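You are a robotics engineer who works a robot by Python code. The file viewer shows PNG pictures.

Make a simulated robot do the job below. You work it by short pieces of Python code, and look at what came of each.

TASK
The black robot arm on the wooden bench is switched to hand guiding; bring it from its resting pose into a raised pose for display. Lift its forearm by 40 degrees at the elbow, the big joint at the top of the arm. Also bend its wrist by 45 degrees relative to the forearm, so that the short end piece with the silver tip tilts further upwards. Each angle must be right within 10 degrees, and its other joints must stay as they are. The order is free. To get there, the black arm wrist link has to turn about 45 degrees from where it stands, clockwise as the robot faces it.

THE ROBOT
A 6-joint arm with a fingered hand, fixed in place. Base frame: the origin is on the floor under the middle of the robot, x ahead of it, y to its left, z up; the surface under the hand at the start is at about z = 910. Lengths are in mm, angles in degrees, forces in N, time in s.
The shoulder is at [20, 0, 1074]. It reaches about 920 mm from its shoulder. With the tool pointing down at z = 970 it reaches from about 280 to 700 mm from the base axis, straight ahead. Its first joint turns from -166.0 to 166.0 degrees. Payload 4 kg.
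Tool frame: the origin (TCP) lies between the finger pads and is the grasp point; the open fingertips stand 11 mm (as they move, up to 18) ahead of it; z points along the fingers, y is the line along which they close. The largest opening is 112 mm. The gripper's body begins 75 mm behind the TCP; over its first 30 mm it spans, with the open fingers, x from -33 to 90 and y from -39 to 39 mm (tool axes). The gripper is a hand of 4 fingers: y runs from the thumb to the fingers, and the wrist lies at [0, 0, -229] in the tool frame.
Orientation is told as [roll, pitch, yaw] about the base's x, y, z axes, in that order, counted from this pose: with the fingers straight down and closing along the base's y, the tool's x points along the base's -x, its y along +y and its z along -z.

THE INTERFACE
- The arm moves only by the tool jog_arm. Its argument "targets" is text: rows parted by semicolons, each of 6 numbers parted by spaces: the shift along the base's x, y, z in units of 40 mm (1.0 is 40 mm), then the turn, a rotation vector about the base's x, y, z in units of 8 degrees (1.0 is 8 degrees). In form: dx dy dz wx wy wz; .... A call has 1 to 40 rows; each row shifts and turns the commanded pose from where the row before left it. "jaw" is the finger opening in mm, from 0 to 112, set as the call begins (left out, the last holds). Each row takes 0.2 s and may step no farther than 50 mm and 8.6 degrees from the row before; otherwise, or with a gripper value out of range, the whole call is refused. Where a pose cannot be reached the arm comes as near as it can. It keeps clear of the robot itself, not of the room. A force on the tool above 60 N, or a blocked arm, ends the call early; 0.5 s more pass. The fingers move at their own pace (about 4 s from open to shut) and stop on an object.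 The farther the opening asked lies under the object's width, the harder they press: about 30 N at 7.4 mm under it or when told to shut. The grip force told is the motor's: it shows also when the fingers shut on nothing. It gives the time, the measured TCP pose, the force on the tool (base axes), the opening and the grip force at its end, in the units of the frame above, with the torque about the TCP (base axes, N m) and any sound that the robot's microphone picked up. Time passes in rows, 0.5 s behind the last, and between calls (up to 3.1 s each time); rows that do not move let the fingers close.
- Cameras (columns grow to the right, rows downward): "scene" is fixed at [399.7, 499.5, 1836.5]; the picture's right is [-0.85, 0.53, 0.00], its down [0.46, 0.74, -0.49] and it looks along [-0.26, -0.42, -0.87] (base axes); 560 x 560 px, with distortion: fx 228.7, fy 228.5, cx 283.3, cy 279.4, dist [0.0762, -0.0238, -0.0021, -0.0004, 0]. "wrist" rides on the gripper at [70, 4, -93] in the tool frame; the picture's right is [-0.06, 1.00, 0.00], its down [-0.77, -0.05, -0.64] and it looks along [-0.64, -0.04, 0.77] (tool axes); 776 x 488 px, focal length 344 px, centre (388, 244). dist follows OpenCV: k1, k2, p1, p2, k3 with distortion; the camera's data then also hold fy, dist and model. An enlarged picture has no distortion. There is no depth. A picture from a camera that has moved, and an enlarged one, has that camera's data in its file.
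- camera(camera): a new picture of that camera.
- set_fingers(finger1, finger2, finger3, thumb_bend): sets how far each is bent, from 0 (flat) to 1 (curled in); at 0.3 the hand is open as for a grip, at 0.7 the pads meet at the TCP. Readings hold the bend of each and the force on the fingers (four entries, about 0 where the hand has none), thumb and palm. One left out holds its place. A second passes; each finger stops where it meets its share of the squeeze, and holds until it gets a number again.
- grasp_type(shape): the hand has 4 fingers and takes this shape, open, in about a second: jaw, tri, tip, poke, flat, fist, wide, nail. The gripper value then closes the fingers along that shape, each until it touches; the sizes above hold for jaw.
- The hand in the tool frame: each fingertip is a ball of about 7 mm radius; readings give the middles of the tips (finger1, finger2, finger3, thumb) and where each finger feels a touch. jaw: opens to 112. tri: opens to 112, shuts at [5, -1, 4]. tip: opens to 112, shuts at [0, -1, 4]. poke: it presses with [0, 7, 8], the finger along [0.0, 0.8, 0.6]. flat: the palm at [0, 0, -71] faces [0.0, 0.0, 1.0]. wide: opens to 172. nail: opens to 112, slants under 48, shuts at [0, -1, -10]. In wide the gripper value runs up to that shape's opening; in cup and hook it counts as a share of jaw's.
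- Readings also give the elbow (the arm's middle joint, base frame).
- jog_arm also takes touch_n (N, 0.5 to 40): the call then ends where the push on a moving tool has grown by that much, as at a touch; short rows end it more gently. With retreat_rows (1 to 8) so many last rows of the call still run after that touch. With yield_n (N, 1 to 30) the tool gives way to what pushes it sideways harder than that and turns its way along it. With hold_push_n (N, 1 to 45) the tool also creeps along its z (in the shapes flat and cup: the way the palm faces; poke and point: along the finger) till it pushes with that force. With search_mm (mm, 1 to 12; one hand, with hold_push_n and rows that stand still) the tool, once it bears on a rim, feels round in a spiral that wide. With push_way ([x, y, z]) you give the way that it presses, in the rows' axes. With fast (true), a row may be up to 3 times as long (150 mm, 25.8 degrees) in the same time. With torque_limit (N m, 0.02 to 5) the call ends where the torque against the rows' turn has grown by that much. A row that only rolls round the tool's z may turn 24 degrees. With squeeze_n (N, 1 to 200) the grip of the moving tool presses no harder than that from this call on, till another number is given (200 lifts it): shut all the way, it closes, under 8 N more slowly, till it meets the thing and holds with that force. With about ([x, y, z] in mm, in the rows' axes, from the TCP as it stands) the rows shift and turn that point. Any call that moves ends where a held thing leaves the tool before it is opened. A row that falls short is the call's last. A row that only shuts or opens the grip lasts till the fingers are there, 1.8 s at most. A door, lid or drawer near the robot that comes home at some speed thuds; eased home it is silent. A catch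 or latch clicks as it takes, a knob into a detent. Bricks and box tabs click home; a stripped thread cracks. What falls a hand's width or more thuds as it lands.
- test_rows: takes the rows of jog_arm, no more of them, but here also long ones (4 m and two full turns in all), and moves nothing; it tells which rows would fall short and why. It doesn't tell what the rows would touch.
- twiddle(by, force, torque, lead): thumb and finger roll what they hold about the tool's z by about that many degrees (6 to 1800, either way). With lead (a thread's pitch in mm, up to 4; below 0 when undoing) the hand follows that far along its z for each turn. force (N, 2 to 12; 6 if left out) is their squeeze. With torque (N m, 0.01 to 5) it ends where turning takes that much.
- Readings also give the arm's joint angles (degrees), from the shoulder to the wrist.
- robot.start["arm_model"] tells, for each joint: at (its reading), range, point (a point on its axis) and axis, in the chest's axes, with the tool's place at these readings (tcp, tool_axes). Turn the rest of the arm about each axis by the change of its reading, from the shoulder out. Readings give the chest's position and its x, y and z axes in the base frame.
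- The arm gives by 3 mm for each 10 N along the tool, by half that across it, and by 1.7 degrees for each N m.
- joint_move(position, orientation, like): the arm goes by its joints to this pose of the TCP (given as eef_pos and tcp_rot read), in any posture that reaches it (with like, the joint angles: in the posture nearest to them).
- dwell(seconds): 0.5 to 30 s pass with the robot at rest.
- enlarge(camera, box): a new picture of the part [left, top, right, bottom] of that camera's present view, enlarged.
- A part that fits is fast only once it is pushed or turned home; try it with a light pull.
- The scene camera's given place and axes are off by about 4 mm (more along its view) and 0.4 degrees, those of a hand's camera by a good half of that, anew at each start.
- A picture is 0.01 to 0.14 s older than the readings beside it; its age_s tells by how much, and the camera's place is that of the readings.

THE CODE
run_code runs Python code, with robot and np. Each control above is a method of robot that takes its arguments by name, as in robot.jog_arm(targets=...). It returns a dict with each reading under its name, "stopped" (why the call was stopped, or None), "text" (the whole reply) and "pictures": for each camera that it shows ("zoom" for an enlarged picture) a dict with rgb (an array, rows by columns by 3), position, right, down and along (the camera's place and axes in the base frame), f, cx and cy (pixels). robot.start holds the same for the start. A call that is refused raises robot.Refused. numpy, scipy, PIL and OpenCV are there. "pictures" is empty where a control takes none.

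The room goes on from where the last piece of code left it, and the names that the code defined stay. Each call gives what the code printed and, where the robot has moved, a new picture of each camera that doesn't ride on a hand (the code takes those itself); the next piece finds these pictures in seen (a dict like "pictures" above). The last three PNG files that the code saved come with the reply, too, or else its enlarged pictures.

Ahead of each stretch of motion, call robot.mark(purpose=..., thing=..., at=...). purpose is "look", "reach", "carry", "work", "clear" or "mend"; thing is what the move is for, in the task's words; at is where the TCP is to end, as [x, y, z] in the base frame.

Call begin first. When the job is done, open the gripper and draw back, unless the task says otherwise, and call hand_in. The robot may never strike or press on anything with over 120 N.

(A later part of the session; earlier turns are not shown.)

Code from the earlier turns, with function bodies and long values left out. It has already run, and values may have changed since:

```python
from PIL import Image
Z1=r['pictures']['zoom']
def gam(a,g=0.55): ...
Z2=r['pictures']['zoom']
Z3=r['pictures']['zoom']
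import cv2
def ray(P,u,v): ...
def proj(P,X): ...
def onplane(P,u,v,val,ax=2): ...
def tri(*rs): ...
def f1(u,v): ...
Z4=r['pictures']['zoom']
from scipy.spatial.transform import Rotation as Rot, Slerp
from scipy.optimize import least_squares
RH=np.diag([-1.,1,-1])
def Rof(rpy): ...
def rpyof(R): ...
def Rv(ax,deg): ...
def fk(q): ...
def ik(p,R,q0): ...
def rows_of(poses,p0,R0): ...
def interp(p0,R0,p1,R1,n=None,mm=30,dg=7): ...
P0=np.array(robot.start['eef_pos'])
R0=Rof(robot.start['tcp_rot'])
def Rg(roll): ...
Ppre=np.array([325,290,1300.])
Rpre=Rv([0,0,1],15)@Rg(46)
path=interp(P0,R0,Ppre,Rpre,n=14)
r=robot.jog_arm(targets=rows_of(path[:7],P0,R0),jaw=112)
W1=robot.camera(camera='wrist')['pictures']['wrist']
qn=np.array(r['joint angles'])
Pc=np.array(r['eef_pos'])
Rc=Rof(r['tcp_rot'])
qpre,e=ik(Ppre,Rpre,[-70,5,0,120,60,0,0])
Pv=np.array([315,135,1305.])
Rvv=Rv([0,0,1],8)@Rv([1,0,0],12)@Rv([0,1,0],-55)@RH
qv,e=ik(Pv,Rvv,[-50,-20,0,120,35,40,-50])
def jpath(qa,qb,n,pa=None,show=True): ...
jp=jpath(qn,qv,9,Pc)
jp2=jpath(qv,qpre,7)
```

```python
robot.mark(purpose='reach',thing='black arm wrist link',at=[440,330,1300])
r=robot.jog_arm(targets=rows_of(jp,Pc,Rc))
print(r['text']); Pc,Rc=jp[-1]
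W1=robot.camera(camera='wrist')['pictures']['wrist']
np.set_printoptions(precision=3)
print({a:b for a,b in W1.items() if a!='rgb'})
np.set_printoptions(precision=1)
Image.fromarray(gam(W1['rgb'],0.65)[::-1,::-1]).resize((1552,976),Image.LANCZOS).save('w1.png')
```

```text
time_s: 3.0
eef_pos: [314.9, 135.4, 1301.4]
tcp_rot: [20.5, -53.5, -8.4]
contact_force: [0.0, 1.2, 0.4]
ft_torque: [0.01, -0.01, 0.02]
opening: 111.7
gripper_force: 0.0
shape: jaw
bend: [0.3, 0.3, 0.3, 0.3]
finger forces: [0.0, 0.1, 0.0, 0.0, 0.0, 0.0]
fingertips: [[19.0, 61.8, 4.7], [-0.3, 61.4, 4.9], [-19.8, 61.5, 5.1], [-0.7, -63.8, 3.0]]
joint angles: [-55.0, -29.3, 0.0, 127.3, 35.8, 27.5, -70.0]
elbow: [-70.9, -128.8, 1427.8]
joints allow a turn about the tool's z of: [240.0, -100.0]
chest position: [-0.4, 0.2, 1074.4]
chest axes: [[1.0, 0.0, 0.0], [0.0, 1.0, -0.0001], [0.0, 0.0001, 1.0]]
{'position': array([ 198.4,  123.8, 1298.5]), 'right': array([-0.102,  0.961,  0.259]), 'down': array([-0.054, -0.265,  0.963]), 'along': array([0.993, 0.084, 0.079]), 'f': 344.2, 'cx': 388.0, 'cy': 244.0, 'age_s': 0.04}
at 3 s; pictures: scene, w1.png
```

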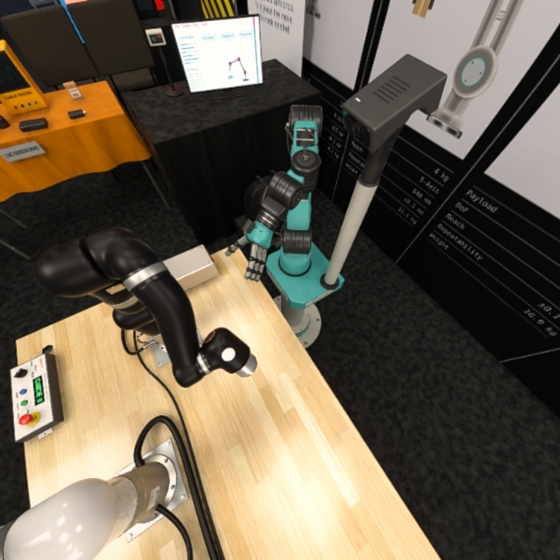

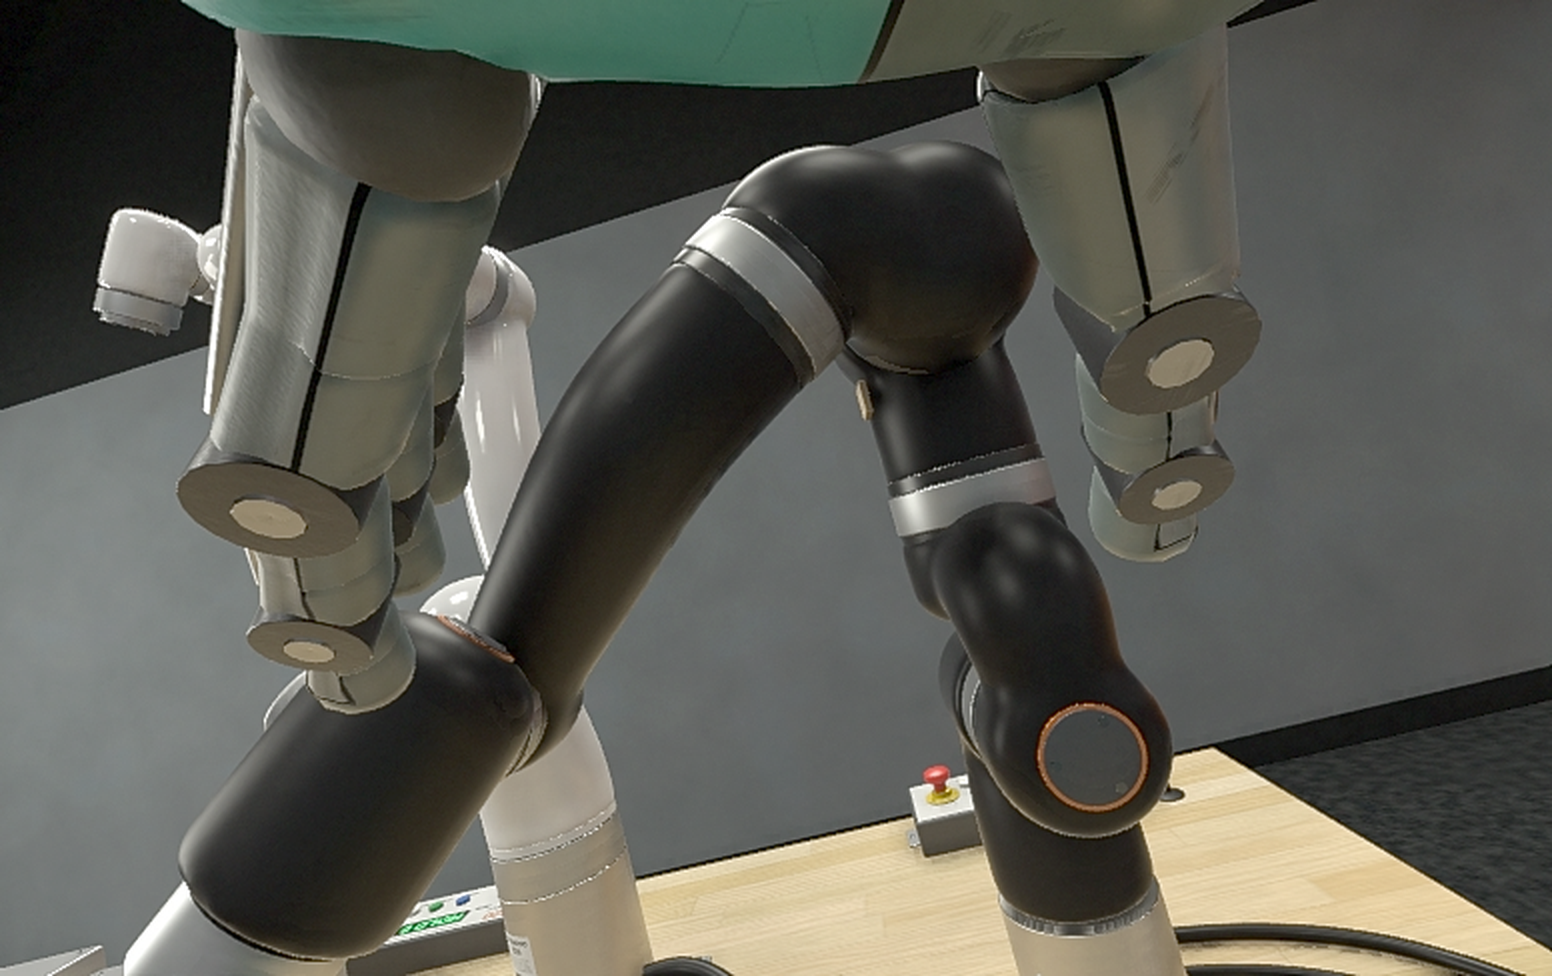

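```python
def flip(P):
    Q=dict(P); h,w=P['rgb'].shape[:2]
    Q['rgb']=P['rgb'][::-1,::-1].copy(); Q['right']=-P['right'];Q['down']=-P['down'];Q['cx']=w-1-P['cx'];Q['cy']=h-1-P['cy']; return Q
def up(P,s=2):
    Q=dict(P); h,w=P['rgb'].shape[:2]
    Q['rgb']=np.array(Image.fromarray(P['rgb']).resize((w*s,h*s),Image.LANCZOS))
    Q['f']=P['f']*s;Q['cx']=(P['cx']+.5)*s-.5;Q['cy']=(P['cy']+.5)*s-.5
    if 'fy' in P:Q['fy']=P['fy']*s
    return Q
A1=up(flip(W1)); B2=up(Z2);B3=up(Z3);B4=up(Z4)
E1=up(flip(robot.enlarge(camera='wrist',box=[215,255,475,430])['pictures']['zoom']))
E2=up(flip(robot.enlarge(camera='wrist',box=[440,0,740,200])['pictures']['zoom']))
Image.fromarray(gam(E1['rgb'],0.55)).save('e1.png');Image.fromarray(gam(E2['rgb'],0.55)).save('e2.png')
print('shoulder cap',tri(ray(A1,1092,757),ray(Z1,*f1(368,260))))
print('cap6',tri(ray(A1,476,638),ray(B2,498,378)))
print('ring5',tri(ray(A1,768,290),ray(B3,772,468)))
print('ring3',tri(ray(A1,972,498),ray(B4,490,580)))
print('tipbase',tri(ray(A1,275,905),ray(B2,840,645)))
```

```text
shoulder cap (array([ 502. ,   51.1, 1179.3]), [np.float64(0.43761792390272364), np.float64(0.4376179239025378)])
cap6 (array([ 468.2,  279.6, 1293. ]), [np.float64(0.8962455532046445), np.float64(0.8962455532045484)])
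ring5 (array([ 514.1,  132. , 1411.4]), [np.float64(3.3658506208513406), np.float64(3.3658506208512806)])
ring3 (array([ 606. ,   51.2, 1292.6]), [np.float64(2.4232966534174256), np.float64(2.42329665341755)])
tipbase (array([ 432.2,  355.7, 1220.1]), [np.float64(0.49881048982194287), np.float64(0.4988104898219508)])
at 3 s; pictures: e1.png, e2.png
```

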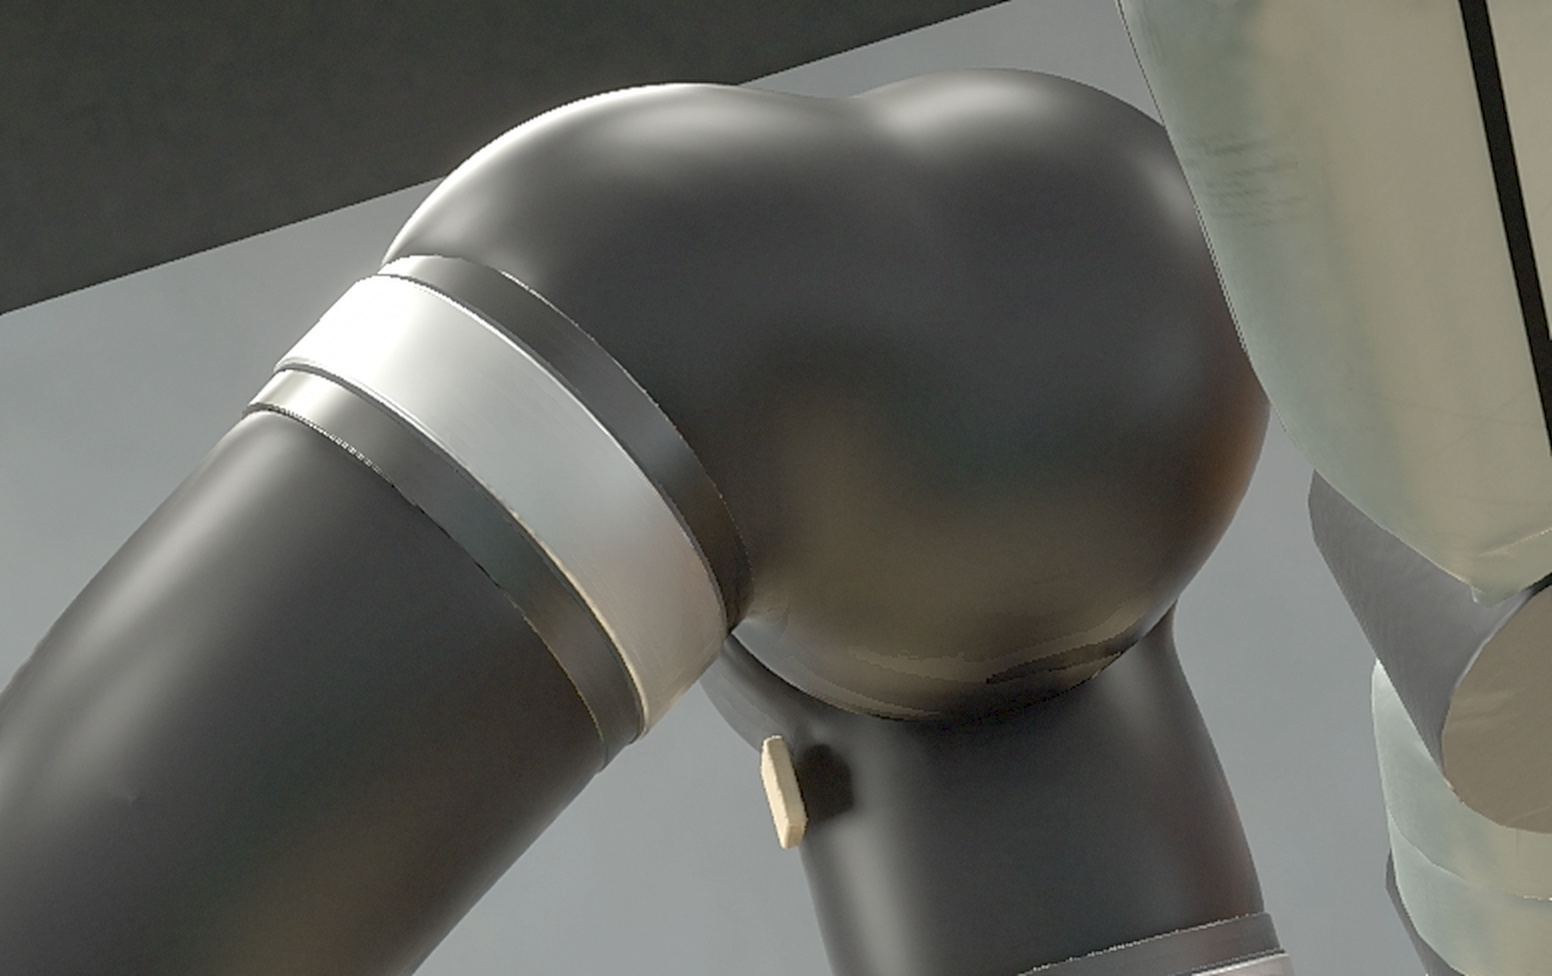

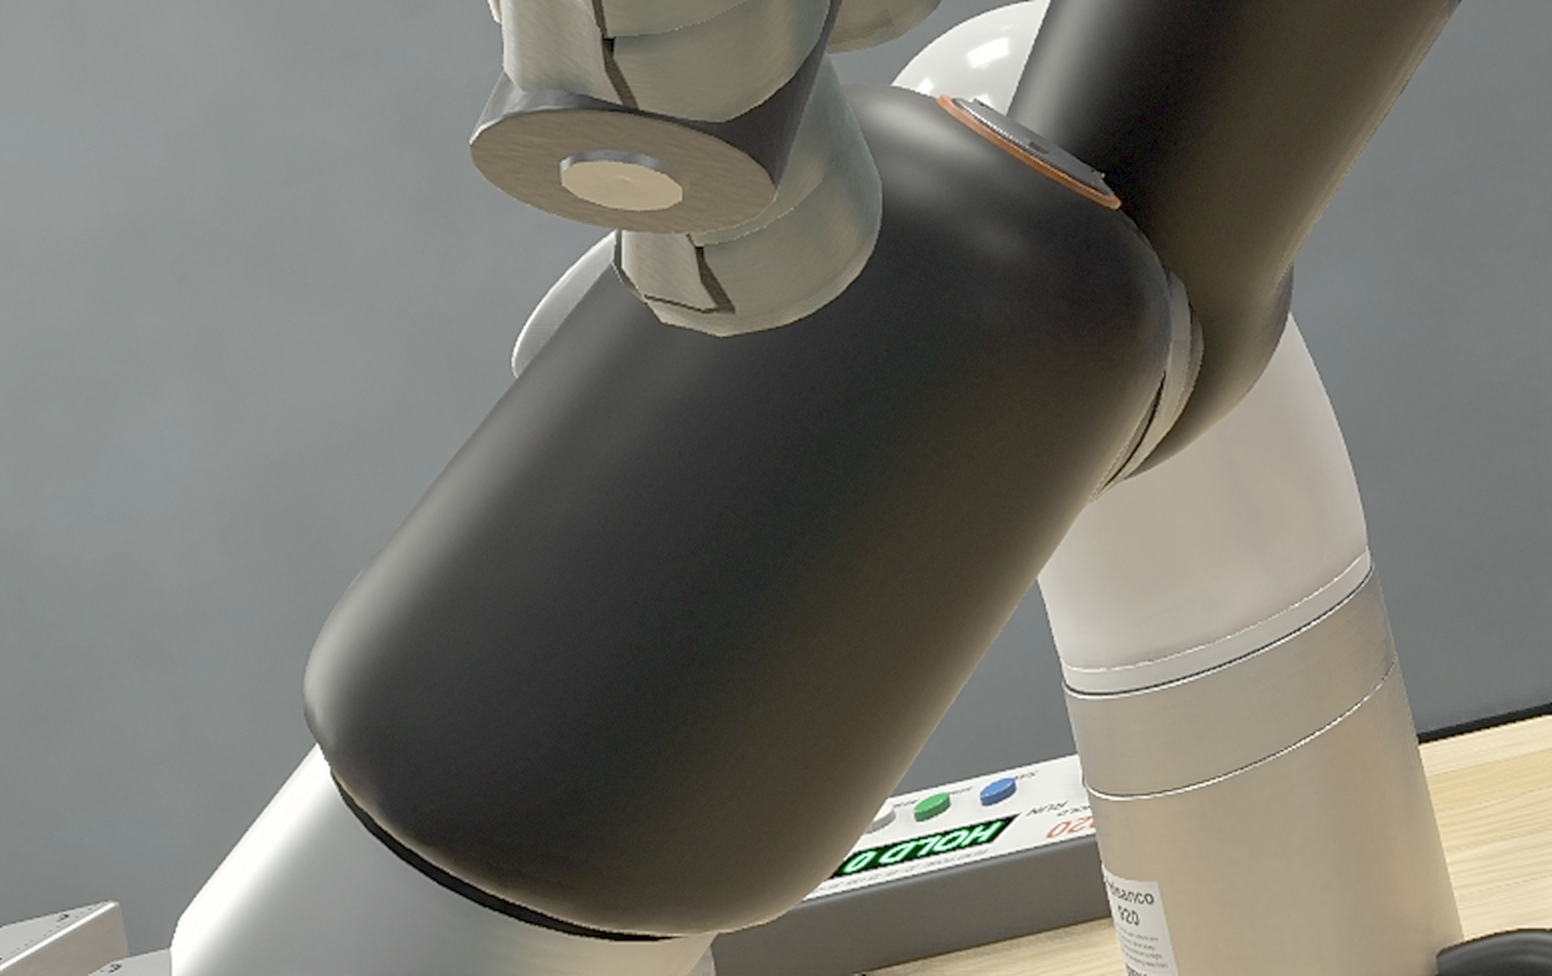

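```python
def unit(v): v=np.array(v,float); return v/np.linalg.norm(v)
def circ(C,n,r,N=360):
    n=unit(n); a=unit(np.cross(n,[0.3,0.2,1])); b=np.cross(n,a); t=np.linspace(0,2*np.pi,N)
    return C+r*(np.outer(np.cos(t),a)+np.outer(np.sin(t),b))
def dcirc(P,uv,C,n,r):
    X=circ(C,n,r,2000); out=[]
    for u,v in uv:
        o,d=ray(P,u,v); out.append(np.linalg.norm(np.cross(X-o,d),axis=1).min())
    return np.array(out)
def dcyl(P,uv,C,n,r):
    out=[]
    for u,v in uv:
        o,d=ray(P,u,v); m=unit(np.cross(d,n)); out.append(abs((C-o)@m)-r)
    return np.array(out)
# wrist ring
def f6(x):
    C=x[:3];n=unit([1,x[3],x[4]]);r=x[5];h=x[6]
    return np.r_[dcirc(B2,[(378,595),(390,635),(415,682),(445,725),(477,761)],C+h*n,n,r),
      dcirc(B2,[(402,535),(415,585),(445,645),(485,702),(521,735)],C-h*n,n,r),
      dcyl(B2,[(500,750),(460,771),(535,725)],C,n,r),
      dcirc(E2,[(1185,285),(1192,330),(1183,385),(1160,435),(1130,470)],C+h*n,n,r),
      x[3]*3,x[4]*3]
s6=least_squares(f6,[500,310,1250,0,0,30,6]); print(s6.x.round(3).tolist(),s6.fun)
# ring5
def f5(x):
    C=x[:3];n=unit([x[3],1,x[4]]);r=x[5];h=x[6]
    return np.r_[dcirc(B4,[(478,480),(540,418),(650,345),(780,275),(885,243)],C-h*n,n,r),
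      dcirc(B4,[(550,572),(620,505),(730,430),(850,362),(960,328)],C+h*n,n,r),
      dcyl(B4,[(512,530),(932,285)],C,n,r),
      dcirc(E1,[(370,277),(450,300),(560,385),(660,495),(715,590),(724,640)],C-h*n,n,r),
      dcirc(E1,[(280,368),(350,385),(450,455),(550,555),(620,660),(643,730)],C+h*n,n,r),
      dcyl(E1,[(320,318),(685,688)],C,n,r)]
s5=least_squares(f5,[514,132,1411,0,-.5,42,9]); print(s5.x.round(3).tolist(),s5.fun)
# elbow seam
def f4(x):
    C=x[:3];n=unit([1,x[3],x[4]]);r=x[5]
    return np.r_[dcirc(B3,[(402,228),(400,270),(425,335),(470,405),(530,462),(575,487)],C,n,r),
      dcirc(E1,[(735,635),(800,690),(900,718),(960,720)],C,n,r),x[3]*3,x[4]*3]
s4=least_squares(f4,[570,70,1410,0,0,55]); print(s4.x.round(3).tolist(),s4.fun)
# link6 barrel
def f7(x):
    C=np.array([x[0],330,x[1]]);n=unit([x[2],1,x[3]]);r=x[4]
    return np.r_[dcyl(B2,[(720,332),(800,402),(880,470)],C,n,r),dcyl(B2,[(650,722),(680,741)],C,n,r),
      dcyl(E2,[(520,378),(440,475),(365,567)],C,n,r),dcyl(E2,[(1080,520),(980,660),(880,810)],C,n,r)]
s7=least_squares(f7,[445,1245,-.45,-1,40]); print(s7.x.round(3).tolist(),s7.fun)
print('button',tri(ray(B2,691,558),ray(E2,572,298)))
print('cap',tri(ray(B2,498,378),ray(E2,1030,152)))
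```

```text
[506.924, 312.458, 1257.519, -0.003, -0.011, 30.539, 4.546] [ 0.6  0.3  0.1  0.2  0.6  0.2  0.5  0.2  0.6  0.1  0.4 -0.2 -0.4  0.2
  0.1  0.4  0.2  0.3 -0.  -0. ]
[513.679, 134.917, 1408.678, -0.174, -0.675, 42.013, 9.602] [ 0.3  0.   0.1  0.   1.1  0.5  0.3  0.   0.   0.5 -0.2 -0.6  0.5  0.5
  0.   0.   0.2  0.6  0.   0.1  0.2  0.1  0.8  0.   0.6  0.4]
[572.799, 50.679, 1414.609, -0.071, -0.067, 50.329] [ 0.   0.   0.1  0.3  0.1  0.1  0.1  0.3  0.3  0.2 -0.2 -0.2]
[444.582, 1243.901, -0.495, -0.948, 39.639] [ 0.2 -0.9 -1.6 -0.7 -1.1  1.   0.7  0.4  0.5  0.3  1. ]
button (array([ 445.5,  341.4, 1291. ]), [np.float64(3.7746170682229434), np.float64(3.7746170682229483)])
cap (array([ 468.1,  279.8, 1293.4]), [np.float64(0.9462412822161377), np.float64(0.9462412822163474)])
at 3 s; pictures: none, as the robot has not moved
```

```python
def dsph(P,uv,C,r):
    return np.array([np.linalg.norm(np.cross(C-ray(P,u,v)[0],ray(P,u,v)[1]))-r for u,v in uv])
s=least_squares(lambda x:np.r_[dsph(E1,[(880,88),(980,68),(1080,85),(1160,128),(1268,410),(1240,500)],x[:3],x[3]),dsph(B3,[(600,155),(680,180),(735,230)],x[:3],x[3])],[530,52,1415,50]); print(s.x,s.fun)
s=least_squares(lambda x:dsph(B3,[(130,330),(88,385),(80,440),(110,520),(180,578),(260,603)],x[:3],50),[650,52,1415]); print(s.x,s.fun)
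J6=np.array([453.,313,1258]); J4=np.array([453.,53,1416]); a7=unit([-.495,1,-.948])
zt=unit(np.array([1,0,0])-a7[0]*a7)
def Gr(sign,spin=0,tilt=0):
    x=sign*a7; R=np.stack([x,np.cross(zt,x),zt],1)
    R=Rv(a7,spin)@R
    return Rv(sign*R[:,1],tilt)@R
def moved(p,R,w,e):
    Rw=Rv([1,0,0],w);Re=Rv([1,0,0],e)
    return J4+Re@(J6+Rw@(p-J6)-J4),Re@Rw@R
for sign,spin in [(1,0),(-1,0),(-1,15),(-1,-15),(1,-35),(1,35)]:
    R=Gr(sign,spin); p=J6+36*a7+np.array([0,0.5,1]); print(sign,spin,p,(R.T*100).round().tolist())
    q=[-70,5,0,120,60,0,0 if sign>0 else -170]
    q,e=ik(p-70*R[:,2],R,q); print('  pre',q,round(e,1))
    for w,el in [(0,0),(22,0),(45,0),(45,20),(45,40)]:
        pp,RR=moved(p,R,w,el); q,e=ik(pp,RR,q); print('  ',w,el,pp,q,round(e,1))
    q,e=ik(pp-70*RR[:,2],RR,q); print('  out',q,round(e,1))
```

```text
[ 550.3   49.1 1418.6   54.6] [-0.1  0.3  0.2  0.4  0.2 -0.2 -1.2  0.4 -0.1]
[ 617.6   83.8 1444.6] [-0.1  0.3 -0.2 -0.1  0.2 -0.1]
1 0 [ 440.8  338.1 1235.7] [[-34.0, 68.0, -65.0], [0.0, 69.0, 73.0], [94.0, 25.0, -23.0]]
  pre [-75.    5.3   0.  127.6  58.9  -9.   -4.9] 0.0
   0 0 [ 440.8  338.1 1235.7] [-63.7  11.9   0.  120.6  49.5 -15.   -9.8] 0.0
   22 0 [ 440.8  344.6 1246.7] [-63.1  12.3   0.  123.7  50.2 -25.   13.5] 0.0
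   45 0 [ 440.8  346.5 1260. ] [-63.8  14.8   0.  126.   57.2 -34.3  42.1] 0.0
   45 20 [ 440.8  382.2 1369.8] [-66.4  12.    0.  108.8  55.4 -26.6  45.5] 0.0
   45 40 [ 440.8  378.1 1485.1] [-66.9  10.    0.   91.4  54.5 -19.8  49.3] 0.0
  out [-77.6   5.1   0.  102.1  67.3 -20.3  56.1] 0.0
-1 0 [ 440.8  338.1 1235.7] [[34.0, -68.0, 65.0], [0.0, -69.0, -73.0], [94.0, 25.0, -23.0]]
  pre [ -75.     5.3    0.   127.6   58.9   -9.  -184.9] 0.0
   0 0 [ 440.8  338.1 1235.7] [ -63.7   11.9    0.   120.6   49.5  -15.  -189.8] 0.0
   22 0 [ 440.8  344.6 1246.7] [ -63.1   12.3    0.   123.7   50.2  -25.  -166.5] 0.0
   45 0 [ 440.8  346.5 1260. ] [ -63.8   14.8    0.   126.    57.2  -34.3 -137.9] 0.0
   45 20 [ 440.8  382.2 1369.8] [ -66.4   12.     0.   108.8   55.4  -26.6 -134.5] 0.0
   45 40 [ 440.8  378.1 1485.1] [ -66.9   10.     0.    91.4   54.5  -19.8 -130.7] 0.0
  out [ -77.6    5.1    0.   102.1   67.3  -20.3 -123.9] 0.0
-1 15 [ 440.8  338.1 1235.7] [[34.0, -68.0, 65.0], [-24.0, -73.0, -64.0], [91.0, 6.0, -41.0]]
  pre [ -76.4    9.7    0.   109.1   63.3   13.3 -197.1] 0.0
   0 0 [ 440.8  338.1 1235.7] [ -66.1   14.8    0.   107.1   54.5    7.3 -197.1] 0.0
   22 0 [ 440.8  344.6 1246.7] [ -63.1   10.5    0.   112.5   45.8   -1.4 -176.9] 0.0
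   45 0 [ 440.8  346.5 1260. ] [ -60.1    7.8    0.   118.3   39.8  -13.6 -155.6] 0.0
   45 20 [ 440.8  382.2 1369.8] [ -61.4    5.8    0.   103.7   37.9   -8.5 -147.8] 0.0
   45 40 [ 440.8  378.1 1485.1] [ -60.4    3.8    0.    89.6   35.9   -4.  -139.4] 0.0
  out [ -70.5   -4.1    0.    98.9   46.1   -4.6 -137.9] 0.0
-1 -15 [ 440.8  338.1 1235.7] [[34.0, -68.0, 65.0], [24.0, -60.0, -76.0], [91.0, 42.0, -4.0]]
  pre [ -70.4    7.9    0.   142.3   62.2  -35.9 -170.1] 0.0
   0 0 [ 440.8  338.1 1235.7] [ -59.    13.     0.   130.5   47.5  -39.9 -184. ] 0.0
   22 0 [ 440.8  344.6 1246.7] [ -62.5   20.5    0.   131.4   67.6  -47.7 -145. ] 0.0
   45 0 [ 440.8  346.5 1260. ] [ -65.1   29.6    0.   129.7   91.   -46.4 -102.4] 0.0
   45 20 [ 440.8  382.2 1369.8] [ -68.6   22.9    0.   108.6   78.6  -38.2 -114.1] 0.0
   45 40 [ 440.8  378.1 1485.1] [ -69.7   19.8    0.    87.1   73.4  -30.3 -119. ] 0.0
  out [ -78.9   18.5    0.    98.1   87.6  -28.5 -107.5] 0.0
1 -35 [ 440.8  338.1 1235.7] [[-34.0, 68.0, -65.0], [-54.0, 42.0, 73.0], [77.0, 60.0, 23.0]]
  pre [-37.   13.1   0.  149.7 -10.  -85.8 -51.4] 0.0
   0 0 [ 440.8  338.1 1235.7] [ -25.9   25.9    0.   137.6  -74.9  -78.1 -113.5] 0.0
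   22 0 [ 440.8  344.6 1246.7] [-36.4  26.6   0.  133.9 -36.7 -97.7 -61.1] 0.0
   45 0 [ 440.8  346.5 1260. ] [ -41.    33.6    0.   127.2  -45.8 -115.5  -54.5] 0.0
   45 20 [ 440.8  382.2 1369.8] [ -46.7   34.5    0.   103.   -80.6 -122.4  -83.2] 0.0
   45 40 [ 440.8  378.1 1485.1] [ -50.8   39.     0.    63.8 -106.5 -137.5 -112.3] 0.0
  out [ -56.6   33.4    0.    85.   -86.5 -137.7  -90.8] 0.0
1 35 [ 440.8  338.1 1235.7] [[-34.0, 68.0, -65.0], [54.0, 70.0, 46.0], [77.0, -19.0, -61.0]]
  pre [-74.4  24.6   0.   73.2  82.6  36.7 -44.7] 0.0
   0 0 [ 440.8  338.1 1235.7] [-66.6  24.7   0.   82.1  69.2  32.9 -34.7] 0.0
   22 0 [ 440.8  344.6 1246.7] [-61.9  14.9   0.   92.8  48.6  28.8  -9.3] 0.0
   45 0 [ 440.8  346.5 1260. ] [-54.6   6.8   0.  103.5  28.7  17.1  13.4] 0.0
   45 20 [ 440.8  382.2 1369.8] [-52.6   4.6   0.   90.7  20.6  20.7  24.6] 0.0
   45 40 [ 440.8  378.1 1485.1] [-47.3   2.4   0.   79.3  10.4  22.4  38.5] 0.0
  out [-50.7  -6.8   0.   85.7  14.4  25.   37.3] 0.0
at 3 s; pictures: none, as the robot has not moved
```

```python
B0=np.array([444.582,330,1243.901]); B0=B0+a7*((J6-B0)@a7); print(B0)
def axial(P,u,v):
    o,d=ray(P,u,v); X,e=tri((o,d),(B0,a7)); return round((X-B0)@a7,1),round(2*e[0],1)
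print([axial(E2,*p) for p in [(610,235),(515,375),(520,378),(440,475),(365,567),(320,635),(304,690),(315,745),(175,930)]])
print([axial(E2,*p) for p in [(1168,300),(1150,400),(1080,520),(980,660),(880,810),(840,870),(790,915),(720,935)]])
print([axial(B2,*p) for p in [(660,290),(720,332),(800,402),(880,470),(908,498),(914,545),(970,590)]])
print([axial(B2,*p) for p in [(620,705),(650,722),(690,746),(730,755),(765,748),(820,790)]])
bc=np.array([445.5,341.4,1291]); print((bc-B0)@a7, 68/B2['f']*((bc-B2['position'])@B2['along']))
RG=Gr(1,0); PG=B0+40*a7
Ppre=PG-85*RG[:,2]
qn=np.array(r['joint angles'])
qpre,e=ik(Ppre,RG,[-75,5,0,127,58,-9,-5]); print(Ppre,qpre)
jp=jpath(qv,qpre,9,Pc)
def clear(p,R):
    pts=np.array([[19,62,5],[-19,62,5],[0,-64,3],[0,66,-30],[0,-66,-30],[90,0,-75],[0,0,-71]])@R.T+p
    s=np.clip((pts-B0)@a7,-20,75); return np.linalg.norm(pts-B0-np.outer(s,a7),axis=1)-40-8
for p,R in jp: print(clear(p,R))
print(robot.test_rows(targets=rows_of(jp,Pc,Rc))['text'])
```

```text
[ 452.6  313.9 1259.2]
[(np.float64(-8.6), np.float64(44.1)), (np.float64(13.5), np.float64(41.4)), (np.float64(13.6), np.float64(40.6)), (np.float64(29.0), np.float64(40.4)), (np.float64(43.0), np.float64(40.1)), (np.float64(52.6), np.float64(38.8)), (np.float64(59.3), np.float64(35.7)), (np.float64(64.8), np.float64(29.8)), (np.float64(90.0), np.float64(28.5))]
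[(np.float64(-42.2), np.float64(30.9)), (np.float64(-28.1), np.float64(38.1)), (np.float64(-8.0), np.float64(40.1)), (np.float64(15.7), np.float64(40.0)), (np.float64(39.1), np.float64(40.7)), (np.float64(48.1), np.float64(41.0)), (np.float64(56.0), np.float64(38.7)), (np.float64(62.7), np.float64(32.1))]
[(np.float64(-34.5), np.float64(38.7)), (np.float64(-15.9), np.float64(39.8)), (np.float64(12.0), np.float64(38.8)), (np.float64(40.6), np.float64(38.1)), (np.float64(51.6), np.float64(37.1)), (np.float64(61.2), np.float64(29.2)), (np.float64(81.7), np.float64(29.0))]
[(np.float64(22.0), np.float64(39.7)), (np.float64(30.9), np.float64(39.0)), (np.float64(43.2), np.float64(38.2)), (np.float64(53.5), np.float64(34.7)), (np.float64(60.4), np.float64(29.0)), (np.float64(79.5), np.float64(29.4))]
0.5658581446046378 15.173589743589744
[ 359.   320.4 1253. ] [-78.5   4.7   0.  128.8  61.6  -7.2  -3.3]
1 [ 328.9  151.6 1298.5] [ 26.4 -52.6 -17.3] [-57.6 -25.4   0.  126.5  38.9  24.5 -63. ] cam [ 212.5  148.3 1294.6] [10.   0.1  0.8]
2 [ 340.8  169.  1292.1] [ 32.3 -51.9 -25.5] [-60.2 -21.7   0.  126.8  41.8  20.6 -55.5] cam [ 224.5  173.2 1286.8] [10.  -0.6  0.9]
3 [ 350.7  187.4 1285.9] [ 38.2 -51.  -33.2] [-62.8 -17.9   0.  127.1  44.6  16.6 -48. ] cam [ 234.9  198.3 1278.9] [ 9.9 -1.2  1. ]
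4 [ 358.4  206.8 1279.9] [ 44.2 -50.  -40.4] [-65.4 -14.1   0.  127.4  47.4  12.6 -40.6] cam [ 243.4  223.4 1270.9] [ 9.8 -1.7  1.2]
5 [ 363.8  227.3 1274.1] [ 50.1 -48.7 -46.9] [-68.  -10.4   0.  127.7  50.3   8.6 -33.1] cam [ 249.8  248.5 1262.9] [ 9.7 -2.1  1.3]
6 [ 366.7  248.9 1268.7] [ 56.  -47.1 -52.6] [-70.6  -6.6   0.  127.9  53.1   4.7 -25.6] cam [ 253.7  273.6 1255.1] [ 9.6 -2.4  1.5]
7 [ 367.   271.7 1263.5] [ 61.7 -45.1 -57.4] [-73.2  -2.9   0.  128.2  56.    0.7 -18.2] cam [ 254.8  298.6 1247.4] [ 9.5 -2.6  1.7]
8 [ 364.5  295.5 1258.3] [ 67.2 -42.9 -61.1] [-75.9   0.9   0.  128.5  58.8  -3.3 -10.7] cam [ 253.   323.5 1239.8] [ 9.4 -2.8  1.9]
9 [ 359.   320.4 1253. ] [ 72.2 -40.4 -63.7] [-78.5   4.7   0.  128.8  61.6  -7.2  -3.3] cam [ 247.8  348.1 1232.3] [ 9.4 -2.8  2.1]
[119.  112.6 195.3 145.6 218.2 237.2 209.7]
[ 96.3  92.2 175.  124.5 197.4 213.4 188.2]
[ 76.2  73.9 154.8 106.1 176.9 191.4 168.2]
[ 60.   58.4 134.8  91.2 157.  171.  150.2]
[ 48.   46.5 115.6  80.6 138.2 152.8 134.9]
[ 40.9  39.8  98.   75.2 121.5 137.1 123.2]
[ 39.6  39.5  83.   74.3 107.8 125.  115.4]
[ 43.9  44.4  69.   77.6  95.6 119.2 110.3]
[ 53.2  53.2  56.   84.6  84.6 121.2 108. ]
every row is in reach
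fingertips at the last pose, as now bent (base frame): [[355.0, 378.0, 1282.0], [361.0, 365.0, 1294.0], [368.0, 352.0, 1307.0], [360.0, 278.0, 1204.0]]
at 3 s; pictures: scene
```

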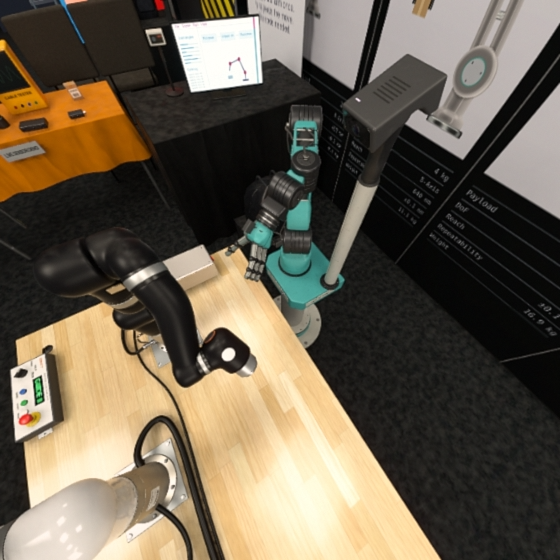

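```python
PG=B0+30*a7
Ppre=PG-80*RG[:,2]
qpre,e=ik(Ppre,RG,[-75,5,0,127,58,-9,-5])
jp=jpath(qv,qpre,9,Pc,show=False)
t=robot.test_rows(targets=rows_of(jp,Pc,Rc))['text']; print(t)
assert t.startswith('every row')
robot.mark(purpose='reach',thing='black arm wrist link',at=PG.round().tolist())
r=robot.grasp_type(shape='tri'); print(r['fingertips'],r['bend'])
r=robot.jog_arm(targets=rows_of(jp,Pc,Rc))
print(r['text']); Pc,Rc=jp[-1]; print(Pc,rpyof(Rc))
W2=robot.camera(camera='wrist')['pictures']['wrist']
A2=up(flip(W2))
def overlay(P,name,w=0,e=0,g=0.6,extra=()):
    im=gam(P['rgb'],g).copy()
    def dr(X,col):
        for u,v in proj(P,X):
            if abs(u)<5000 and abs(v)<5000: cv2.circle(im,(int(round(u)),int(round(v))),1,col,-1)
    def mv(X,w,e): return np.array([moved(x,np.eye(3),w,e)[0] for x in np.atleast_2d(X)])
    for s,rr in [(0,40),(30,40),(50,39),(62,29),(85,29)]: dr(mv(circ(B0+s*a7,a7,rr,120),w,e),(0,255,0))
    dr(mv(circ(np.array([468.1,279.8,1293.4]),a7,17,60),w,e),(0,255,255))
    dr(mv(circ(bc,bc-B0,15,60),w,e),(255,0,255))
    for h in(-1,1):
        dr(mv(circ(s6.x[:3]+[h*4.5,0,0],[1,0,0],30.5,100),0,e),(255,0,0))
        n=unit([s5.x[3],1,s5.x[4]]); dr(mv(circ(s5.x[:3]+h*9.6*n,n,42,120),0,e),(255,255,0))
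    dr(circ(s4.x[:3],[1,s4.x[3],s4.x[4]],s4.x[5],120),(0,128,255))
    Image.fromarray(im).save(name)
overlay(A2,'a2.png')
```

```text
every row is in reach
fingertips at the last pose, as now bent (base frame): [[363.0, 372.0, 1287.0], [370.0, 359.0, 1300.0], [376.0, 346.0, 1312.0], [368.0, 272.0, 1209.0]]
[[19.0, 61.8, 4.7], [-0.3, 61.4, 4.9], [-19.2, 83.9, -8.1], [-0.7, -63.8, 3.0]] [0.3, 0.3, 0.05, 0.29]
time_s: 6.2
eef_pos: [366.7, 315.0, 1254.4]
tcp_rot: [72.1, -40.3, -63.7]
contact_force: [0.1, 0.4, -0.6]
ft_torque: [-0.01, -0.04, -0.04]
opening: 111.7
gripper_force: 0.0
shape: tri
bend: [0.3, 0.3, 0.02, 0.3]
finger forces: [0.1, 0.1, 0.1, 0.0, 0.0, 0.1]
fingertips: [[19.0, 61.8, 4.7], [-0.3, 61.4, 4.9], [-18.4, 86.2, -10.3], [-0.7, -63.8, 3.0]]
joint angles: [-76.7, 4.0, 0.0, 128.9, 60.2, -8.0, -4.4]
elbow: [31.8, 63.5, 1459.1]
joints allow a turn about the tool's z of: [170.0, -160.0]
chest position: [-0.3, 0.2, 1074.4]
chest axes: [[1.0, 0.0, 0.0], [0.0, 1.0, -0.0001], [0.0, 0.0001, 1.0]]
[ 367.1  314.8 1258.4] [ 72.2 -40.4 -63.7]
at 6 s; pictures: scene, a2.png
```

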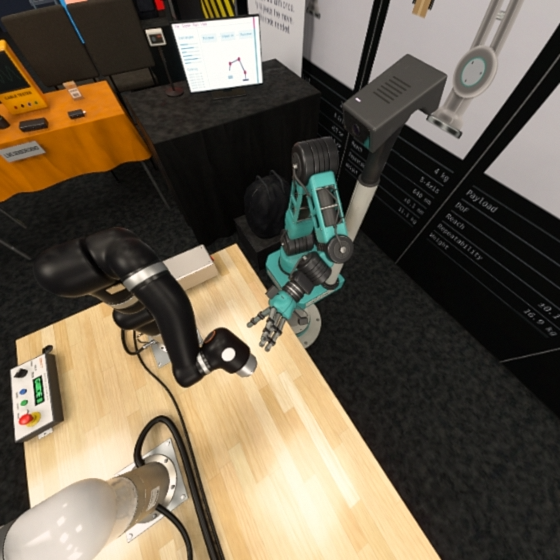

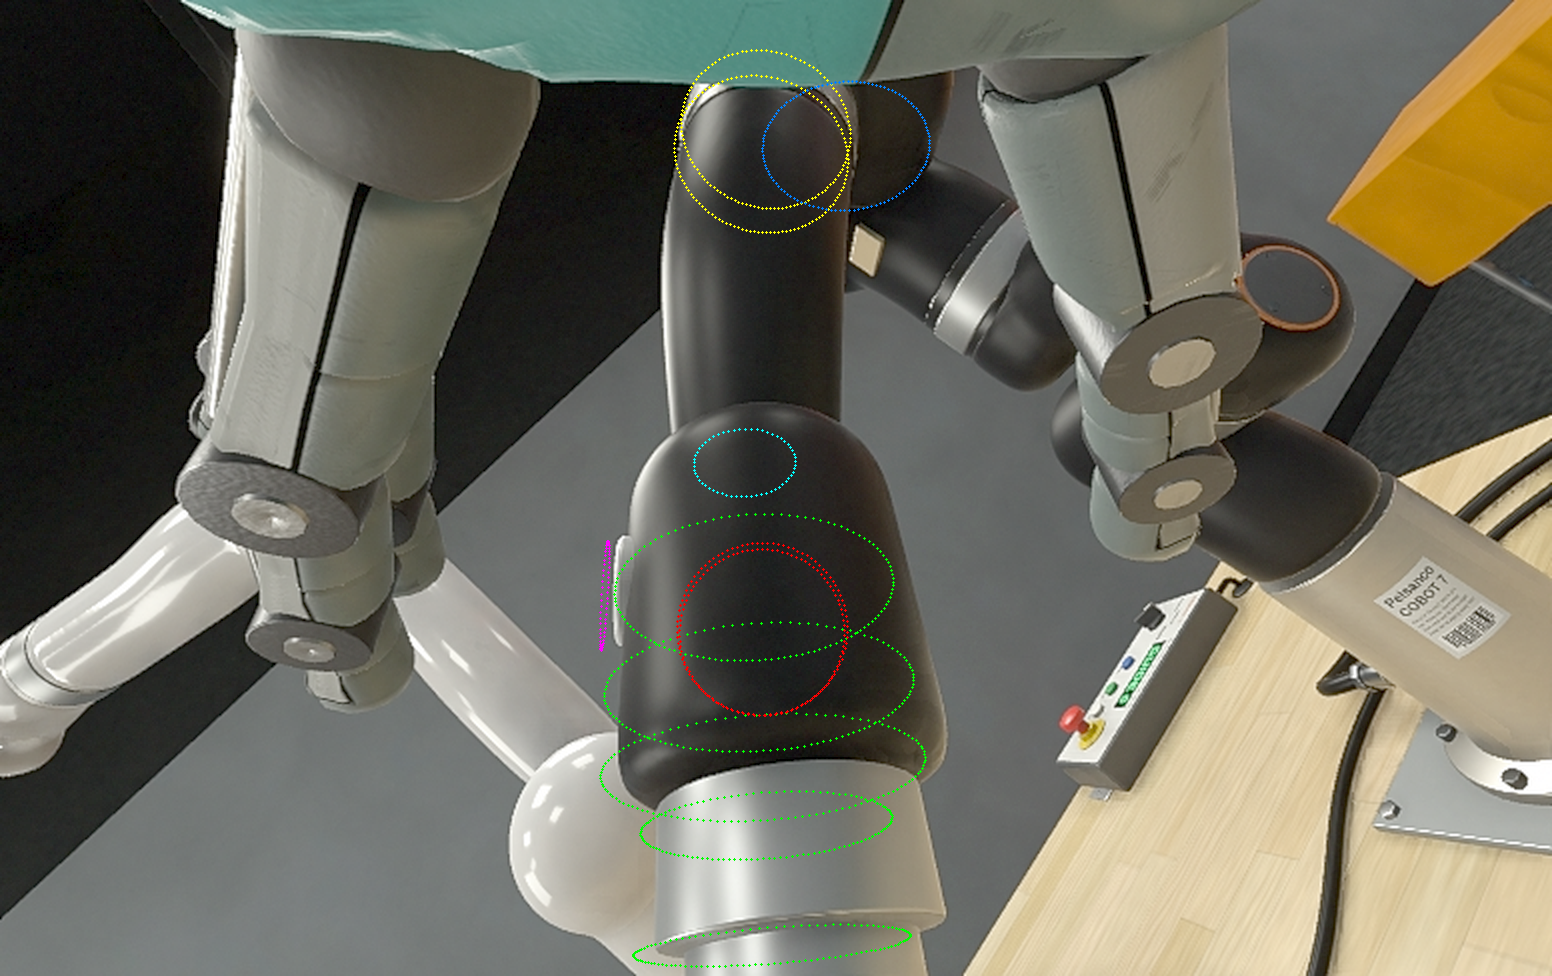

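```python
def adj(P,x,kind):
    Q={k:v for k,v in P.items()}
    M=np.stack([P['right'],P['down'],P['along']],1)
    sg=np.array([-1,-1,1.]) if kind=='wf' else np.ones(3)
    Q['position']=P['position']+M@(x[:3]*sg)
    R=Rot.from_rotvec(M@(np.radians(x[3:6])*sg)).as_matrix()
    for k in('right','down','along'):Q[k]=R@P[k]
    return Q
def dpt(P,uv,X):
    o,d=ray(P,*uv); return np.cross(X-o,d)
Z1f=flip(Z1)
def bund(x):
    cs,cw=x[:6],x[6:12]
    b2,b3,b4=[adj(P,cs,'s') for P in(B2,B3,B4)]
    z1,a1,e1,e2,a2=[adj(P,cw,'wf') for P in(Z1f,A1,E1,E2,A2)]
    o=[cs[:3]/5,cs[3:]/.4,cw[:3]/2.5,cw[3:]/.25]
    def T(*l):
        X,_=tri(*[ray(P,*uv) for P,uv in l]); return np.concatenate([dpt(P,uv,X) for P,uv in l])
    o+=[T((z1,(356,455)),(b2,(403,429)),(a2,(1389,810)))/1.5,T((z1,(374,345)),(b2,(8,647)))/1.5,
        T((z1,(368,260)),(a1,(1092,757)),(a2,(1287,287))),T((b2,(498,378)),(e2,(1030,152)))]
    C=np.array([x[12],330,x[13]]);n=unit([x[14],1,x[15]]);r_=x[16]
    o+=[dcyl(b2,[(720,332),(800,402),(880,470),(650,722),(680,741)],C,n,r_)/1.5,dcyl(e2,[(520,378),(440,475),(365,567),(1080,520),(980,660),(880,810)],C,n,r_)/1.5,
        dcyl(a2,[(631,520),(621,660),(618,740),(893,510),(918,610),(942,705)],C,n,r_)/1.5]
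    C=x[17:20];n=unit([x[20],1,x[21]]);r_=x[22];h=9.6
    o+=[dcirc(b4,[(478,480),(650,345),(885,243)],C-h*n,n,r_),dcirc(b4,[(550,572),(730,430),(960,328)],C+h*n,n,r_),dcyl(b4,[(512,530),(932,285)],C,n,r_),
      dcirc(e1,[(370,277),(560,385),(724,640)],C-h*n,n,r_),dcirc(e1,[(280,368),(550,555),(643,730)],C+h*n,n,r_),dcyl(e1,[(320,318),(685,688)],C,n,r_)]
    C=x[23:26];n=np.array([1.,0,0]);r_=x[26];h=4.55
    o+=[dcirc(b2,[(378,595),(415,682),(477,761)],C+h*n,n,r_),dcirc(b2,[(402,535),(445,645),(521,735)],C-h*n,n,r_),dcyl(b2,[(500,750)],C,n,r_),dcirc(e2,[(1185,285),(1183,385),(1130,470)],C+h*n,n,r_)]
    C=x[27:30];r_=x[30]
    o+=[dcirc(b3,[(402,228),(400,270),(425,335),(470,405),(530,462),(575,487)],C,n,r_)/2,dcirc(e1,[(735,635),(800,690),(900,718),(960,720)],C,n,r_)/2]
    return np.concatenate(o)
x0=np.r_[np.zeros(12),s7.x,s5.x[:6],s6.x[:3],30.5,s4.x[:3],50]
sb=least_squares(bund,x0,diff_step=None,x_scale='jac'); xb=sb.x
print(xb[:12].round(2).tolist()); print(xb[12:17].round(3).tolist()); print(xb[17:23].round(2).tolist()); print(xb[23:27],xb[27:]); print(sb.fun)
```

```text
[19.58, -17.07, 3.15, 0.44, -1.65, -0.19, 10.6, 18.98, -6.05, -1.84, -0.38, -3.11]
[423.86, 1248.941, -0.469, -1.034, 38.772]
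[497.0, 138.16, 1437.77, -0.12, -0.71, 41.13]
[ 491.   303.6 1281.2   30.7] [ 559.1   58.6 1447.5   45.7]
[  3.9  -3.4   0.6   1.1  -4.1  -0.5   4.2   7.6  -2.4  -7.3  -1.5 -12.4
 -13.2  14.8  -4.7   1.8   5.4  -1.9   0.4 -18.3  15.4   0.4   1.1   0.8
  -1.   -1.    0.1   3.   -8.4   0.7  -0.   -0.8   0.6   6.    5.4  -5.5
  -1.5  -0.8   0.1  -0.3   0.6   1.6  -1.4  -1.5  -1.4   0.6   0.2   1.6
   1.3   1.   -2.3  -2.2  -1.6  -0.5  -0.8  -1.4   2.3   2.8   3.2   0.2
   0.3   0.    0.4   0.5   0.3  -0.8  -1.1   0.2   0.7   0.3   0.1   0.1
   0.3   1.    0.3   0.6   0.    0.4   0.    0.3   0.4   0.1   0.1   0.1
   0.    0.1   0.3   0.1   0.2   0.1   0.3   0.1   0.1   0.3   0.2]
at 6 s; pictures: none, as the robot has not moved
```

```python
print(proj(A2,[[550,128,917],[704,128,917]]))
import inspect
def bund(x):
    cs,cw=x[:6],x[6:12]
    b2,b3,b4=[adj(P,cs,'s') for P in(B2,B3,B4)]
    z1,a1,e1,e2,a2=[adj(P,cw,'wf') for P in(Z1f,A1,E1,E2,A2)]
    o=[cs[:3]/5,cs[3:]/.4,cw[:3]/2.5,cw[3:]/.25]
    def T(*l):
        X,_=tri(*[ray(P,*uv) for P,uv in l]); return np.concatenate([dpt(P,uv,X) for P,uv in l])
    o+=[T((z1,(356,455)),(b2,(403,429)))/1.5,T((z1,(374,345)),(b2,(8,647)),(a2,(1389,810)))/1.5,
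        T((z1,(368,260)),(a1,(1092,757)),(a2,(1287,287))),T((b2,(498,378)),(e2,(1030,152)))]
    C=np.array([x[12],330,x[13]]);n=unit([x[14],1,x[15]]);r_=x[16]
    o+=[dcyl(b2,[(720,332),(800,402),(880,470),(650,722),(680,741)],C,n,r_)/1.5,dcyl(e2,[(520,378),(440,475),(365,567),(1080,520),(980,660),(880,810)],C,n,r_)/1.5,
        dcyl(a2,[(631,520),(621,660),(618,740),(893,510),(918,610),(942,705)],C,n,r_)/1.5]
    C=x[17:20];n=unit([x[20],1,x[21]]);r_=x[22];h=9.6
    o+=[dcirc(b4,[(478,480),(650,345),(885,243)],C-h*n,n,r_),dcirc(b4,[(550,572),(730,430),(960,328)],C+h*n,n,r_),dcyl(b4,[(512,530),(932,285)],C,n,r_),
      dcirc(e1,[(370,277),(560,385),(724,640)],C-h*n,n,r_),dcirc(e1,[(280,368),(550,555),(643,730)],C+h*n,n,r_),dcyl(e1,[(320,318),(685,688)],C,n,r_)]
    C=x[23:26];n=np.array([1.,0,0]);r_=x[26];h=4.55
    o+=[dcirc(b2,[(378,595),(415,682),(477,761)],C+h*n,n,r_),dcirc(b2,[(402,535),(445,645),(521,735)],C-h*n,n,r_),dcyl(b2,[(500,750)],C,n,r_),dcirc(e2,[(1185,285),(1183,385),(1130,470)],C+h*n,n,r_)]
    C=x[27:30];r_=x[30]
    o+=[dcirc(b3,[(402,228),(400,270),(425,335),(470,405),(530,462),(575,487)],C,n,r_)/2,dcirc(e1,[(735,635),(800,690),(900,718),(960,720)],C,n,r_)/2]
    return np.concatenate(o)
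sb=least_squares(bund,x0,x_scale='jac'); xb=sb.x
print(xb[:12].round(2).tolist()); print(xb[12:17].round(3).tolist()); print(xb[17:23].round(2).tolist()); print(xb[23:27],xb[27:]); print(sb.fun)
cs,cw=xb[:6],xb[6:12]
print('button',tri(ray(adj(B2,cs,'s'),691,558),ray(adj(A2,cw,'wf'),617,590)))
print('shoulder',tri(ray(adj(A1,cw,'wf'),1092,757),ray(adj(A2,cw,'wf'),1287,287)))
print('cap',tri(ray(adj(B2,cs,'s'),498,378),ray(adj(E2,cw,'wf'),1030,152)))
```

```text
[[1720.1  847.9]
 [1386.4  810.5]]
[1.88, -2.25, 2.25, 0.09, 0.3, -0.38, 1.77, -1.34, 0.29, -0.08, -0.08, -0.1]
[437.249, 1240.524, -0.487, -0.985, 39.053]
[508.29, 135.79, 1406.57, -0.15, -0.66, 41.46]
[ 499.3  312.  1259.2   32.6] [ 571.4   53.5 1413.4   48.9]
[ 0.4 -0.5  0.5  0.2  0.8 -1.   0.7 -0.5  0.1 -0.3 -0.3 -0.4  0.1  0.1
  0.1 -0.1 -0.1  0.  -0.   0.1  0.  -0.2 -0.  -0.1  0.1 -0.   0.2  0.1
  0.   0.2 -0.2 -0.1 -0.3  0.1  0.1  0.2  0.3  0.2 -0.   0.1 -0.1 -0.3
  0.1 -0.3 -0.5  0.1 -0.3  0.4  0.4  0.4  0.2 -0.2  0.  -0.2 -0.1 -0.4
 -0.1  0.1  0.3  0.4  0.1  0.1  0.   0.1  0.2  0.2  0.   0.   0.3  0.1
  0.4  0.3  0.1  0.5  0.1  0.7  0.2  0.4  0.5  0.5  0.3  0.1  0.2  0.
  0.   0.1  0.   0.3  0.5  0.2  0.7  0.2  0.3  0.1  0.1]
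button (array([ 441.4,  339.2, 1288.6]), [np.float64(0.9145296156626969), np.float64(0.9145296156624978)])
shoulder (array([ 502.7,   52.1, 1178.3]), [np.float64(0.02976269765144699), np.float64(0.029762697651096532)])
cap (array([ 462. ,  279. , 1292.3]), [np.float64(0.35557956363144383), np.float64(0.35557956363146087)])
at 6 s; pictures: none, as the robot has not moved
```

```python
a7=unit([xb[14],1,xb[15]]); bc=np.array([441.4,339.2,1288.6]); cap=np.array([462,279,1292.3])
B0=np.array([xb[12],330,xb[13]]); B0=B0+a7*((bc-B0)@a7)
J6=np.array([445.,312,1259]); J4=np.array([445.,52.5,1414.5])
zt=unit(np.array([1,0,0])-a7[0]*a7); RG=Gr(1,0); PG=B0+30*a7-1*zt+1*RG[:,1]
print(B0,PG,rpyof(RG))
def overlay(P,name,w=0,e=0,g=0.6):
    im=gam(P['rgb'],g).copy()
    def dr(X,col):
        for u,v in proj(P,X):
            if abs(u)<5000 and abs(v)<5000: cv2.circle(im,(int(round(u)),int(round(v))),1,col,-1)
    def mv(X,w,e): return np.array([moved(x,np.eye(3),w,e)[0] for x in np.atleast_2d(X)])
    for s,rr in [(0,39),(30,39),(50,38),(61,29),(83,29)]: dr(mv(circ(B0+s*a7,a7,rr,100),w,e),(0,255,0))
    dr(mv(circ(cap,a7,17,50),w,e),(0,255,255))
    dr(mv(circ(bc,bc-B0,15,50),w,e),(255,0,255))
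    for h in(-1,1):
        dr(mv(circ(xb[23:26]+[h*4.5,0,0],[1,0,0],xb[26],100),0,e),(255,0,0))
        n=unit([xb[20],1,xb[21]]); dr(mv(circ(xb[17:20]+h*9.6*n,n,xb[22],120),0,e),(255,255,0))
    dr(circ(xb[27:30],[1,0,0],xb[30],120),(0,128,255))
    dr(circ(np.array([502.7,52.1,1178.3]),[1,0,0],22,60),(0,255,255))
    Image.fromarray(im).save(name)
Pc=np.array(r['eef_pos']); Rc=Rof(r['tcp_rot'])
ap=interp(Pc,Rc,PG,RG,n=5)
plan=ap+[moved(PG,RG,w,0) for w in np.linspace(5,45,9)]+[moved(PG,RG,45,e) for e in np.linspace(4,40,10)]
t=robot.test_rows(targets=rows_of(plan,Pc,Rc))['text']; print(t)
assert t.startswith('every row')
robot.mark(purpose='reach',thing='black arm wrist link',at=PG.round().tolist())
r=robot.jog_arm(targets=rows_of(ap,Pc,Rc)); Pc,Rc=ap[-1]
print(r['eef_pos'],r['tcp_rot'],r['contact_force'],r['finger forces'])
A3=adj(up(flip(robot.camera(camera='wrist')['pictures']['wrist'])),cw,'wf'); overlay(A3,'a3.png')
if r['stopped'] is None and np.linalg.norm(r['contact_force'])<3:
    r=robot.jog_arm(targets='0 0 0 0 0 0',jaw=60)
    print(r['text'])
    A4=adj(up(flip(robot.camera(camera='wrist')['pictures']['wrist'])),cw,'wf'); overlay(A4,'a4.png')
    C4=adj(up(robot.enlarge(camera='scene',box=[160,295,290,425])['pictures']['zoom']),cs,'s'); overlay(C4,'c4.png')
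```

```text
[ 446.1  311.8 1258.4] [ 435.3  332.5 1239.5] [ 72.1 -41.5 -64. ]
every row is in reach
fingertips at the last pose, as now bent (base frame): [[432.0, 348.0, 1543.0], [438.0, 334.0, 1531.0], [430.0, 301.0, 1535.0], [437.0, 415.0, 1434.0]]
[433.1, 332.5, 1240.6] [72.3, -41.6, -63.9] [0.2, 0.2, -0.3] [0.0, 0.0, 0.0, 0.0, 0.1, 0.0]
time_s: 9.2
eef_pos: [432.8, 332.1, 1239.0]
tcp_rot: [72.1, -41.8, -64.0]
contact_force: [-0.8, -0.5, 0.5]
mean force: [-0.47, 0.13, 0.2]
ft_torque: [0.13, 0.1, -0.09]
opening: 68.7
gripper_force: 30.6
shape: tri
bend: [0.47, 0.46, 0.13, 0.45]
finger forces: [14.0, 14.8, 0.0, 0.1, 29.4, 0.0]
fingertips: [[19.1, 40.0, 5.5], [-0.4, 40.7, 5.7], [-18.6, 76.4, -3.4], [-0.9, -47.1, 3.7]]
touch: [[16.8, 36.0, 4.3], [-0.1, 37.1, 4.8], -, [0.3, -43.5, 3.8]]
joint angles: [-65.1, 11.0, 0.0, 121.6, 51.5, -14.1, -10.1]
elbow: [64.2, 102.0, 1447.5]
joints allow a turn about the tool's z of: [180.0, -160.0]
chest position: [-0.3, 0.1, 1074.4]
chest axes: [[1.0, 0.0, 0.0], [0.0, 1.0, 0.0], [0.0, 0.0, 1.0]]
at 9 s; pictures: scene, a3.png, a4.png, c4.png
```

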